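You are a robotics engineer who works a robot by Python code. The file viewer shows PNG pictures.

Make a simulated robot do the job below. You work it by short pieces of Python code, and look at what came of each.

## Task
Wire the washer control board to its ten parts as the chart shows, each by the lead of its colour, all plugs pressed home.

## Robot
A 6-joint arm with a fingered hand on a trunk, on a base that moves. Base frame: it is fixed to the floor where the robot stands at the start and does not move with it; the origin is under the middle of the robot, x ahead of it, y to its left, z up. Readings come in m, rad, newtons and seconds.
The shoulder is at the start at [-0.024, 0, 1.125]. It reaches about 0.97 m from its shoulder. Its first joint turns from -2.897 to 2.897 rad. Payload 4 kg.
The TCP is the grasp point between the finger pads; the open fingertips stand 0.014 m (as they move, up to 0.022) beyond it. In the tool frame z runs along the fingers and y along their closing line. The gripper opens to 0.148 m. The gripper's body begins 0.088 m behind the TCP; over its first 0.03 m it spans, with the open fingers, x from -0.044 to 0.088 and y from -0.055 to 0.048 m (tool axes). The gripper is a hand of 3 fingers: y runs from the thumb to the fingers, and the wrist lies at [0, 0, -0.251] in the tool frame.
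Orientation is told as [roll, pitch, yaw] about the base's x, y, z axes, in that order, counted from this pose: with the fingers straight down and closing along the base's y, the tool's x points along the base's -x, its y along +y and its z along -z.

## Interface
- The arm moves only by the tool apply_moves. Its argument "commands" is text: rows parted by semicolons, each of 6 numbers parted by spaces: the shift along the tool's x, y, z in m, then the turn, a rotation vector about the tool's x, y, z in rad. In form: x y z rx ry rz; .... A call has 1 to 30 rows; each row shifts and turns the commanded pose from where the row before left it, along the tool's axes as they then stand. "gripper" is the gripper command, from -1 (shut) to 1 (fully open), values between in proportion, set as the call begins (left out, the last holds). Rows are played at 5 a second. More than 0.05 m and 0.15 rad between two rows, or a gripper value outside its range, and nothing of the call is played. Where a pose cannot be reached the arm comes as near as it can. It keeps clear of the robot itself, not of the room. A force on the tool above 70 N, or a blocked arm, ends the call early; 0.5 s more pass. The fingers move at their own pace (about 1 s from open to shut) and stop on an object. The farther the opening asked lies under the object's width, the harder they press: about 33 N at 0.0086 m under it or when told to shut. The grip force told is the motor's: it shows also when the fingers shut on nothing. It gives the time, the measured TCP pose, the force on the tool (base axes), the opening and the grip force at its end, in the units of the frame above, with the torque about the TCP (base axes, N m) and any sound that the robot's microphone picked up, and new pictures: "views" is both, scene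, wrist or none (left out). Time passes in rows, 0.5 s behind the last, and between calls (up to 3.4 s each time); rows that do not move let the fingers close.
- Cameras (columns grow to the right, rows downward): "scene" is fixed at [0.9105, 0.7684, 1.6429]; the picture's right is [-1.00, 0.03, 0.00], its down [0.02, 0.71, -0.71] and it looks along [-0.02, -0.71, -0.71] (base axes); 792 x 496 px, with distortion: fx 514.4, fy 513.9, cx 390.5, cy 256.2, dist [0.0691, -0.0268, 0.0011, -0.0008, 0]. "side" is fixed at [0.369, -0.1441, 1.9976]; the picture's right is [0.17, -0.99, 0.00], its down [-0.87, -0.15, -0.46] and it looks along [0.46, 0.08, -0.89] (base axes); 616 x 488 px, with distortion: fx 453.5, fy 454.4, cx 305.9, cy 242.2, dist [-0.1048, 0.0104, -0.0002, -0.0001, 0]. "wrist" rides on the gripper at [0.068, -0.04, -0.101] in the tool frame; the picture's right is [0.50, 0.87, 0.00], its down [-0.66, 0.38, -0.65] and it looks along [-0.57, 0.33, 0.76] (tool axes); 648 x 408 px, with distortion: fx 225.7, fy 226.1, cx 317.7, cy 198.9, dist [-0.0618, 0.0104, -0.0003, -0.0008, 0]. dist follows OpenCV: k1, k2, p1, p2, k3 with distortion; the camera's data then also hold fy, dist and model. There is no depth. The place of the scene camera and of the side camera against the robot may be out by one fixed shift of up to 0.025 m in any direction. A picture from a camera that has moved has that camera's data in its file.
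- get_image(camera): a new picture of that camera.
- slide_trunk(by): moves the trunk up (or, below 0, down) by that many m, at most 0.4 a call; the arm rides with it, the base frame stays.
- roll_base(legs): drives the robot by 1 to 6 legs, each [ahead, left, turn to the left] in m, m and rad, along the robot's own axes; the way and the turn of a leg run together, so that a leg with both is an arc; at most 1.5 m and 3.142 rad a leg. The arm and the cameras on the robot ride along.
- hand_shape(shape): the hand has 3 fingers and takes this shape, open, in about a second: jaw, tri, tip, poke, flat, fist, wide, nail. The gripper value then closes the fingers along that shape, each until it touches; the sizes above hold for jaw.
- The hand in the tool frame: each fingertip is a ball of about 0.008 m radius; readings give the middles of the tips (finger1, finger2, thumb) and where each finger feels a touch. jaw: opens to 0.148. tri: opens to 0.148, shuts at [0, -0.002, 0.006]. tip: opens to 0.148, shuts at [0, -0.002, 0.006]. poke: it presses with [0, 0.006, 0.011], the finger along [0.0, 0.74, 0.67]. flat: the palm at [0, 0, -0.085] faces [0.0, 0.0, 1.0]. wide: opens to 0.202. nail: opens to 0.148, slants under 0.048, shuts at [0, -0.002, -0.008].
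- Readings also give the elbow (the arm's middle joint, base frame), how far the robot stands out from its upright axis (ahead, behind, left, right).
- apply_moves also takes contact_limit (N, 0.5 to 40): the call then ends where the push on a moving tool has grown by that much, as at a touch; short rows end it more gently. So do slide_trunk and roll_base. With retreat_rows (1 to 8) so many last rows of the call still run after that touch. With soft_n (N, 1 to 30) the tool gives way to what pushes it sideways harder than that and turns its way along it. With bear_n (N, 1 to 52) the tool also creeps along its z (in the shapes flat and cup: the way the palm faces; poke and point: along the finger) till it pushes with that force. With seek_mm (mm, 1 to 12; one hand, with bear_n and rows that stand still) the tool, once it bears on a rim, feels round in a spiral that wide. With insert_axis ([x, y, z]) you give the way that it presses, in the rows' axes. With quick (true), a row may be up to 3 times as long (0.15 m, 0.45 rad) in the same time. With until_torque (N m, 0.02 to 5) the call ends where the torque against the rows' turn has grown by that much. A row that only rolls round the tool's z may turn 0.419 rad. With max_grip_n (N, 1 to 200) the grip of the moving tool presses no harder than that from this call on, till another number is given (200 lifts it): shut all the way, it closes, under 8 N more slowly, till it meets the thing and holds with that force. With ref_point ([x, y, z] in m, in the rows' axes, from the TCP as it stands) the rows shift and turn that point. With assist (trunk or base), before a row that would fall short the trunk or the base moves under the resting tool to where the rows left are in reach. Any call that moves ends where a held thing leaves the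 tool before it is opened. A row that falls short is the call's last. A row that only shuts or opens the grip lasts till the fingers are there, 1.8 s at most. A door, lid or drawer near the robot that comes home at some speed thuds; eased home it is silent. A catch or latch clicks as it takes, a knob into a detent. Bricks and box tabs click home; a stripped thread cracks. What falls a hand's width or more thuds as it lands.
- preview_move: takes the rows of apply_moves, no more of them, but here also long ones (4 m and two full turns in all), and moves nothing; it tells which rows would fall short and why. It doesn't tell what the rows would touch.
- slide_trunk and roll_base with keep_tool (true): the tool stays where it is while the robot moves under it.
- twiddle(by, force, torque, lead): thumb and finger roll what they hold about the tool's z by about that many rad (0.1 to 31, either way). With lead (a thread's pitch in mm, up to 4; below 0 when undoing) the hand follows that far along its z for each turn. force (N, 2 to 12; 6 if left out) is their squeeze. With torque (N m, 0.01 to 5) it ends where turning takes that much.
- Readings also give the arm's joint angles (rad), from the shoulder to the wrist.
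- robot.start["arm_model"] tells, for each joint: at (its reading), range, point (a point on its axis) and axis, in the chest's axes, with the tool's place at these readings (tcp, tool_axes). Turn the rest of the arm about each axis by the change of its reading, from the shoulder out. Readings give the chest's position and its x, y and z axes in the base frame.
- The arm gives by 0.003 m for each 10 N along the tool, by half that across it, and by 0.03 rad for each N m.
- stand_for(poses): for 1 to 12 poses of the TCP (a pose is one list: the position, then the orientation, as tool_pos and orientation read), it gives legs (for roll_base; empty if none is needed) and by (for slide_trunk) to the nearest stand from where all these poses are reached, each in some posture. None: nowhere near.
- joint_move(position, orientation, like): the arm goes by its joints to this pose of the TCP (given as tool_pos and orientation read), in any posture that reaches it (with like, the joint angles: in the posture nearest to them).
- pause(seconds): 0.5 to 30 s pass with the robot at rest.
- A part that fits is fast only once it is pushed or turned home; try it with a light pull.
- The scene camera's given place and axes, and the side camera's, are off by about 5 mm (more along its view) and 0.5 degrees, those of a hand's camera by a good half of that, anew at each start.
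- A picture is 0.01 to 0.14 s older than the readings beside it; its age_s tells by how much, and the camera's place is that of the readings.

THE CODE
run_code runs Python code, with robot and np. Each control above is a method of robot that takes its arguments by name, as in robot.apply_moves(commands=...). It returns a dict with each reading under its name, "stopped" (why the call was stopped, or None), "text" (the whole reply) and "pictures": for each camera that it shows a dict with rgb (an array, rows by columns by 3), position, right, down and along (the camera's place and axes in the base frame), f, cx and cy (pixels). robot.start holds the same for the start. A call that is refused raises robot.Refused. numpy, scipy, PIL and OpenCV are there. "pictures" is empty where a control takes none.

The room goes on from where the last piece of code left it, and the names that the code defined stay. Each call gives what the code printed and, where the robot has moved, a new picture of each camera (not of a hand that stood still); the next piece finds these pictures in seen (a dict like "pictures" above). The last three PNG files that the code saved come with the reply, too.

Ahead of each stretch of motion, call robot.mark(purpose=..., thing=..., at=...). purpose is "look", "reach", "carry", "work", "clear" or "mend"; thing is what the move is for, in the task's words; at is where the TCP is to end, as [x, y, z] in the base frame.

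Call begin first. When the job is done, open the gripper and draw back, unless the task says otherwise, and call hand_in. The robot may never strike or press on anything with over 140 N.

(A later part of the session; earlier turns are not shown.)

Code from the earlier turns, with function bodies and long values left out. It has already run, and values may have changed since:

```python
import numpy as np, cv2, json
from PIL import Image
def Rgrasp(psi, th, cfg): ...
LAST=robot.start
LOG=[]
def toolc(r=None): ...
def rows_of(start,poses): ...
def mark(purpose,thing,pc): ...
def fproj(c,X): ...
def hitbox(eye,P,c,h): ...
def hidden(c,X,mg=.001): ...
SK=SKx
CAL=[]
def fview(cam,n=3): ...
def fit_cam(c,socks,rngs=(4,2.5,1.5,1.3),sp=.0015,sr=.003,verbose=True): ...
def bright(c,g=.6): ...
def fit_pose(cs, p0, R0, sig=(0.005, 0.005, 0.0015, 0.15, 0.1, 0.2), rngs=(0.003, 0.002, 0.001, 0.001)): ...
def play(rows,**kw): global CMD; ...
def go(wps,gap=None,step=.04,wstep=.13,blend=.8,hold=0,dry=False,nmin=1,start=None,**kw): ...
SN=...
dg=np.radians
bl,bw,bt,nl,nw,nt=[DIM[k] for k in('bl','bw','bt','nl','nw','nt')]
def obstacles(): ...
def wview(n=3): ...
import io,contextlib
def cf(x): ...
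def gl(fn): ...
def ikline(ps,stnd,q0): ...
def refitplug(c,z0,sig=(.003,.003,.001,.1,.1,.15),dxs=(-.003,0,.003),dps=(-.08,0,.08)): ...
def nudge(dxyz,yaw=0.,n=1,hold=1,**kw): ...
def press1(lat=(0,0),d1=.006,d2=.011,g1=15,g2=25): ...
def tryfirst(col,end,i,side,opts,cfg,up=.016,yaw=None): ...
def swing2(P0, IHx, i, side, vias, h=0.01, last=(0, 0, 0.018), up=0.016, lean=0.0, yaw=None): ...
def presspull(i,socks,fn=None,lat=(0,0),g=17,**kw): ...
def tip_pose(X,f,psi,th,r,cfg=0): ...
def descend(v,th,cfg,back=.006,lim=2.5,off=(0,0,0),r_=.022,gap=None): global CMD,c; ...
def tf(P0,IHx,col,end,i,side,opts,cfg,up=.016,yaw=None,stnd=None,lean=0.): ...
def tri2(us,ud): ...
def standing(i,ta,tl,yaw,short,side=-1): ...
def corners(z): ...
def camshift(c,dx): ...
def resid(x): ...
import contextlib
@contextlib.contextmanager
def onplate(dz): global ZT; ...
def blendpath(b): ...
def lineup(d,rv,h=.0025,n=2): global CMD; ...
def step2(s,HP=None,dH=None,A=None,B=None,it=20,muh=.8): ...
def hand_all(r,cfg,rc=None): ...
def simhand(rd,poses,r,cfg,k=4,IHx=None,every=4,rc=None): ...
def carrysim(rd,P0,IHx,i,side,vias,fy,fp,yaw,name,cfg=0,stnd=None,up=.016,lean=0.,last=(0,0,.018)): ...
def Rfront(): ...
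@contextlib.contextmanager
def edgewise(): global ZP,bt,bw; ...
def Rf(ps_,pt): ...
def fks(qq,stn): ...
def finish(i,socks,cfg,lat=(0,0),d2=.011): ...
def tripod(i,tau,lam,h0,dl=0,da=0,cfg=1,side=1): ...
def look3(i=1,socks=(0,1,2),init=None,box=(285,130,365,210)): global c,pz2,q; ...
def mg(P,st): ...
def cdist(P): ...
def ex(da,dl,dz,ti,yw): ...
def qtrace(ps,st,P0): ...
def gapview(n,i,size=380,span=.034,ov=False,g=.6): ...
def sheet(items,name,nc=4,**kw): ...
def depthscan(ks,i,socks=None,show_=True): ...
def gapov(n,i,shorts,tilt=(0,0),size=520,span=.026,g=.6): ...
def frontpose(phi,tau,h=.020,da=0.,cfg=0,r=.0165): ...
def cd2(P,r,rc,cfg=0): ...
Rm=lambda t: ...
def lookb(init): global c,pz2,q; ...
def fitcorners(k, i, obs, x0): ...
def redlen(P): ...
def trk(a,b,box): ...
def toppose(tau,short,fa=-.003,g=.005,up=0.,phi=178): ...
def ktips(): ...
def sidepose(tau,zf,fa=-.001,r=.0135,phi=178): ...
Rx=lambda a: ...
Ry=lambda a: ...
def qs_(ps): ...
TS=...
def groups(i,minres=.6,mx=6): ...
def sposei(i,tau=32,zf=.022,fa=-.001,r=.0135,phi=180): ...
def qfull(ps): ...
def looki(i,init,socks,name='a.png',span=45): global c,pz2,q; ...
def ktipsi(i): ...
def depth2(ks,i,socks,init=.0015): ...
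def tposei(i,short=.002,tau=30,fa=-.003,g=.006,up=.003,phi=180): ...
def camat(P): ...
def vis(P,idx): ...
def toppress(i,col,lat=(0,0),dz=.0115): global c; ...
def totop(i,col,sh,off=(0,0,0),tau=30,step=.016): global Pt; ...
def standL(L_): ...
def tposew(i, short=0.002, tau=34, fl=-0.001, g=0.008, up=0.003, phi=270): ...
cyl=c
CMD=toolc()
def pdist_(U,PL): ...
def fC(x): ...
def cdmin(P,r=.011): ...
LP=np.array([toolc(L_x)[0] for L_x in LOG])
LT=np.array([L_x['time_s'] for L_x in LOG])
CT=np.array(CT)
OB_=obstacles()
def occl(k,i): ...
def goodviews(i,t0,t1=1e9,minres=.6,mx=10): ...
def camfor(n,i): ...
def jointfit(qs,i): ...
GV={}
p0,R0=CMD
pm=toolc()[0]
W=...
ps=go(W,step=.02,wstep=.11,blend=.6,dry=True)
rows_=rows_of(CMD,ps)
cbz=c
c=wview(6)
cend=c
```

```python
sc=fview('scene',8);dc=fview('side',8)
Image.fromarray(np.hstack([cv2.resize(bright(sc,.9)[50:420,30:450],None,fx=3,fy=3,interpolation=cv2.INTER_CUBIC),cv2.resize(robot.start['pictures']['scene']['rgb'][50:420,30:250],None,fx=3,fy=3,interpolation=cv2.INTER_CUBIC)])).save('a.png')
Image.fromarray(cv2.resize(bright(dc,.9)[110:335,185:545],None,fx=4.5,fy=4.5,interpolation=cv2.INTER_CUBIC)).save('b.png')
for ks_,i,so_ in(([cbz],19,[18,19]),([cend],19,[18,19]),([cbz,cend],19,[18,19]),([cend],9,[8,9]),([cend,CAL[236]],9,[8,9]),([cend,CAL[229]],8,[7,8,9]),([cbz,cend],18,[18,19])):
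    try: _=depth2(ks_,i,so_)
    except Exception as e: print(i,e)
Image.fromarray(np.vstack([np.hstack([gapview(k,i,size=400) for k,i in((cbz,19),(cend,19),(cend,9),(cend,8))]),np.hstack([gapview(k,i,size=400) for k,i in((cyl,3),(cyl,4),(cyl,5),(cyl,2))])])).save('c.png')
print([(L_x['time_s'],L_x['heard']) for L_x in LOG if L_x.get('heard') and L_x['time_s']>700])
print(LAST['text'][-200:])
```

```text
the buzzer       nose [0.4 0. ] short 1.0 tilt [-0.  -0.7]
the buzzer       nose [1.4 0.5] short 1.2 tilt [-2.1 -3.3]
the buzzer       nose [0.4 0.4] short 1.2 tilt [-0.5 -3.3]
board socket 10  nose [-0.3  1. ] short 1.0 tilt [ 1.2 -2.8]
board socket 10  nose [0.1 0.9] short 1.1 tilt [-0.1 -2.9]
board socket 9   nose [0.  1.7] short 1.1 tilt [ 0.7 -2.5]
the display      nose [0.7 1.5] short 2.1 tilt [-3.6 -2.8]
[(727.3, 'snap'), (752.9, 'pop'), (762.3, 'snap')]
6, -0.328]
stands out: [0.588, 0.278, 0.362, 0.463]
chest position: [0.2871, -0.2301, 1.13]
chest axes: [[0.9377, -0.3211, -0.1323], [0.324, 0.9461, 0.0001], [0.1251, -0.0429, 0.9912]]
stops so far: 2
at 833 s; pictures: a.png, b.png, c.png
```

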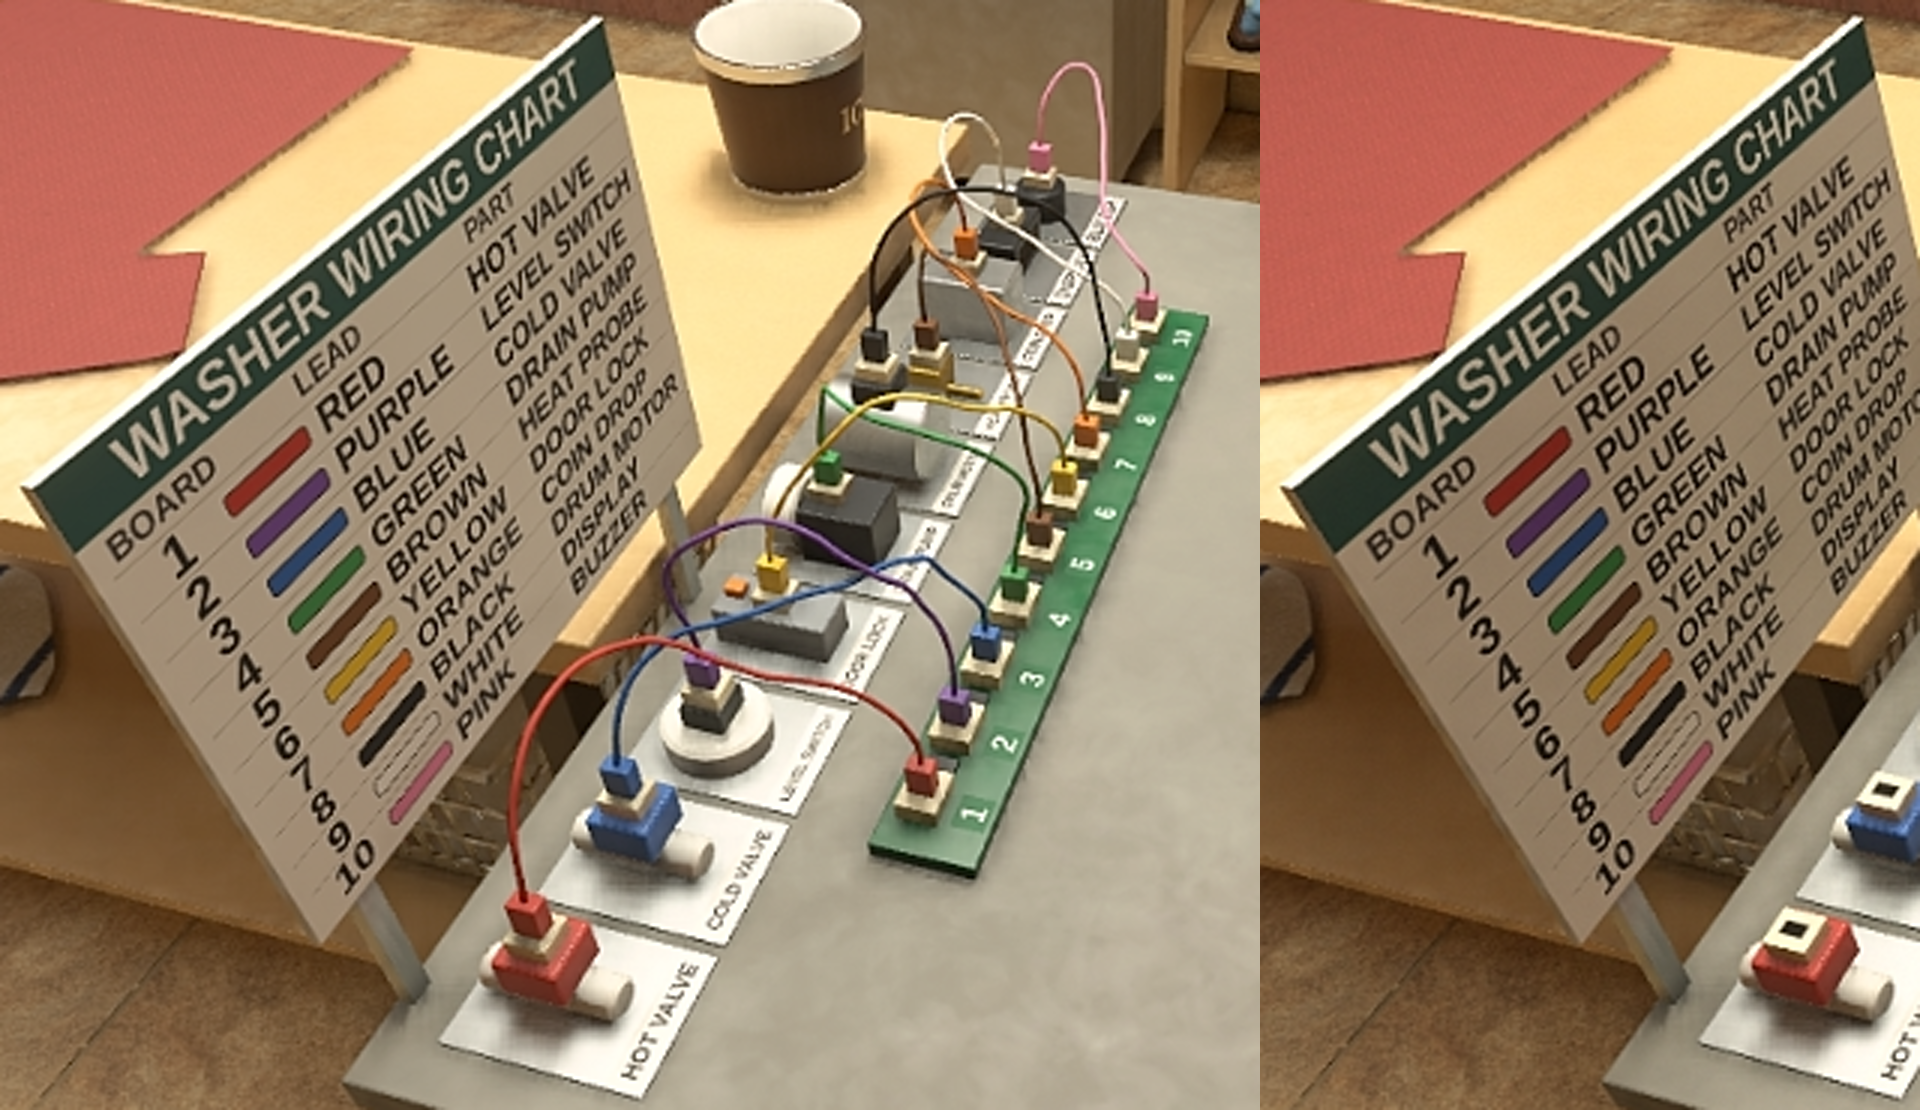

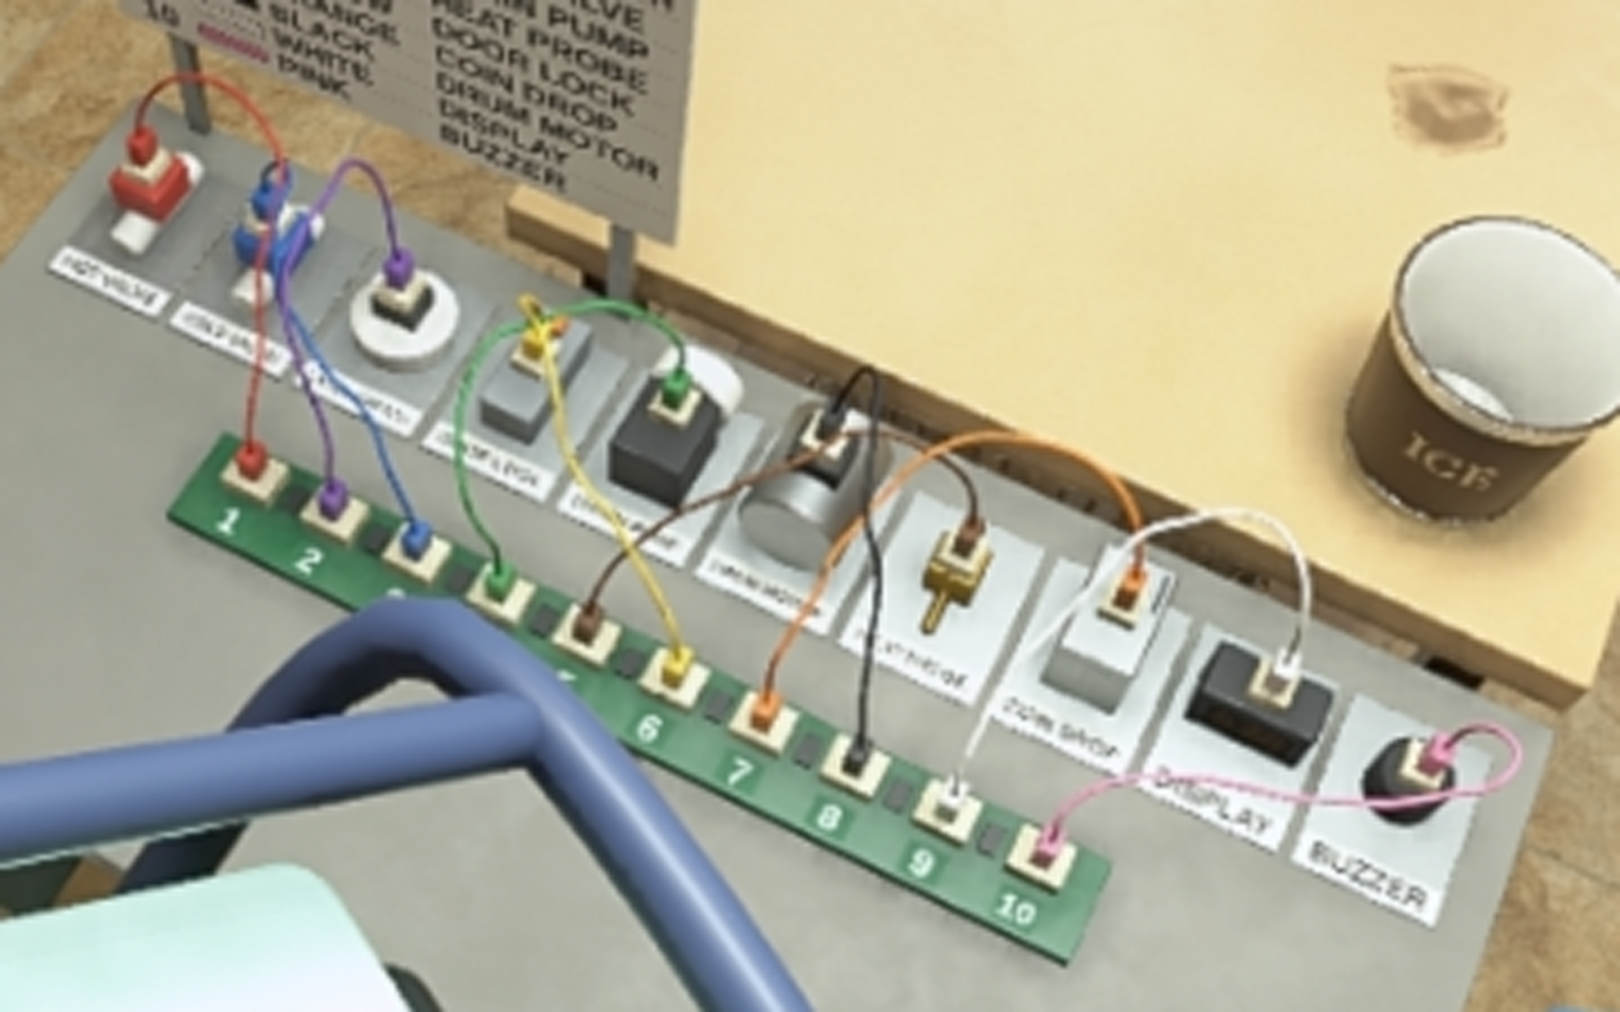

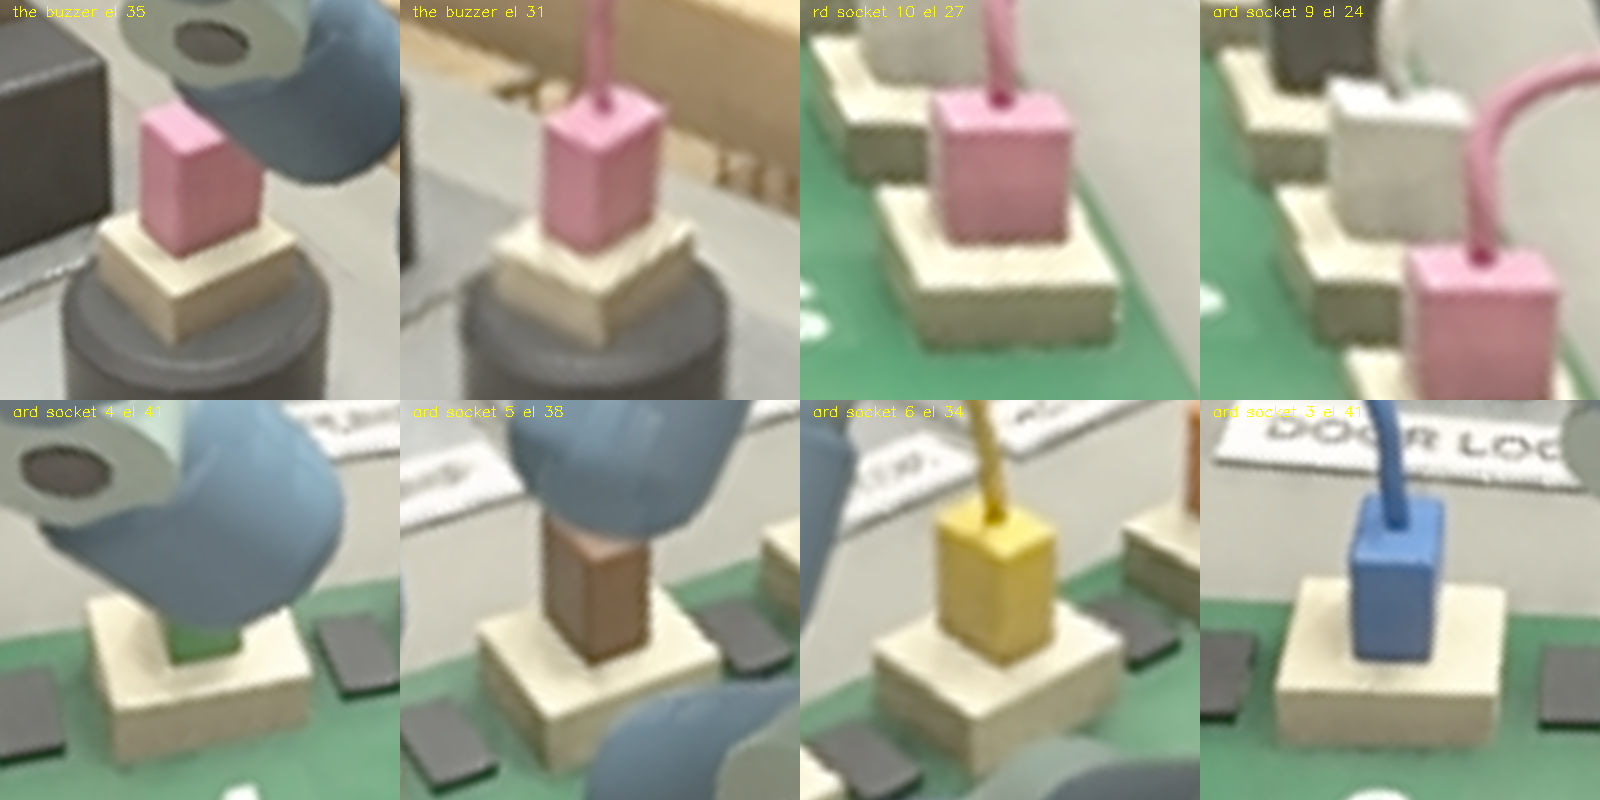

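Request:
hand_in()

```text
Handed in.
```

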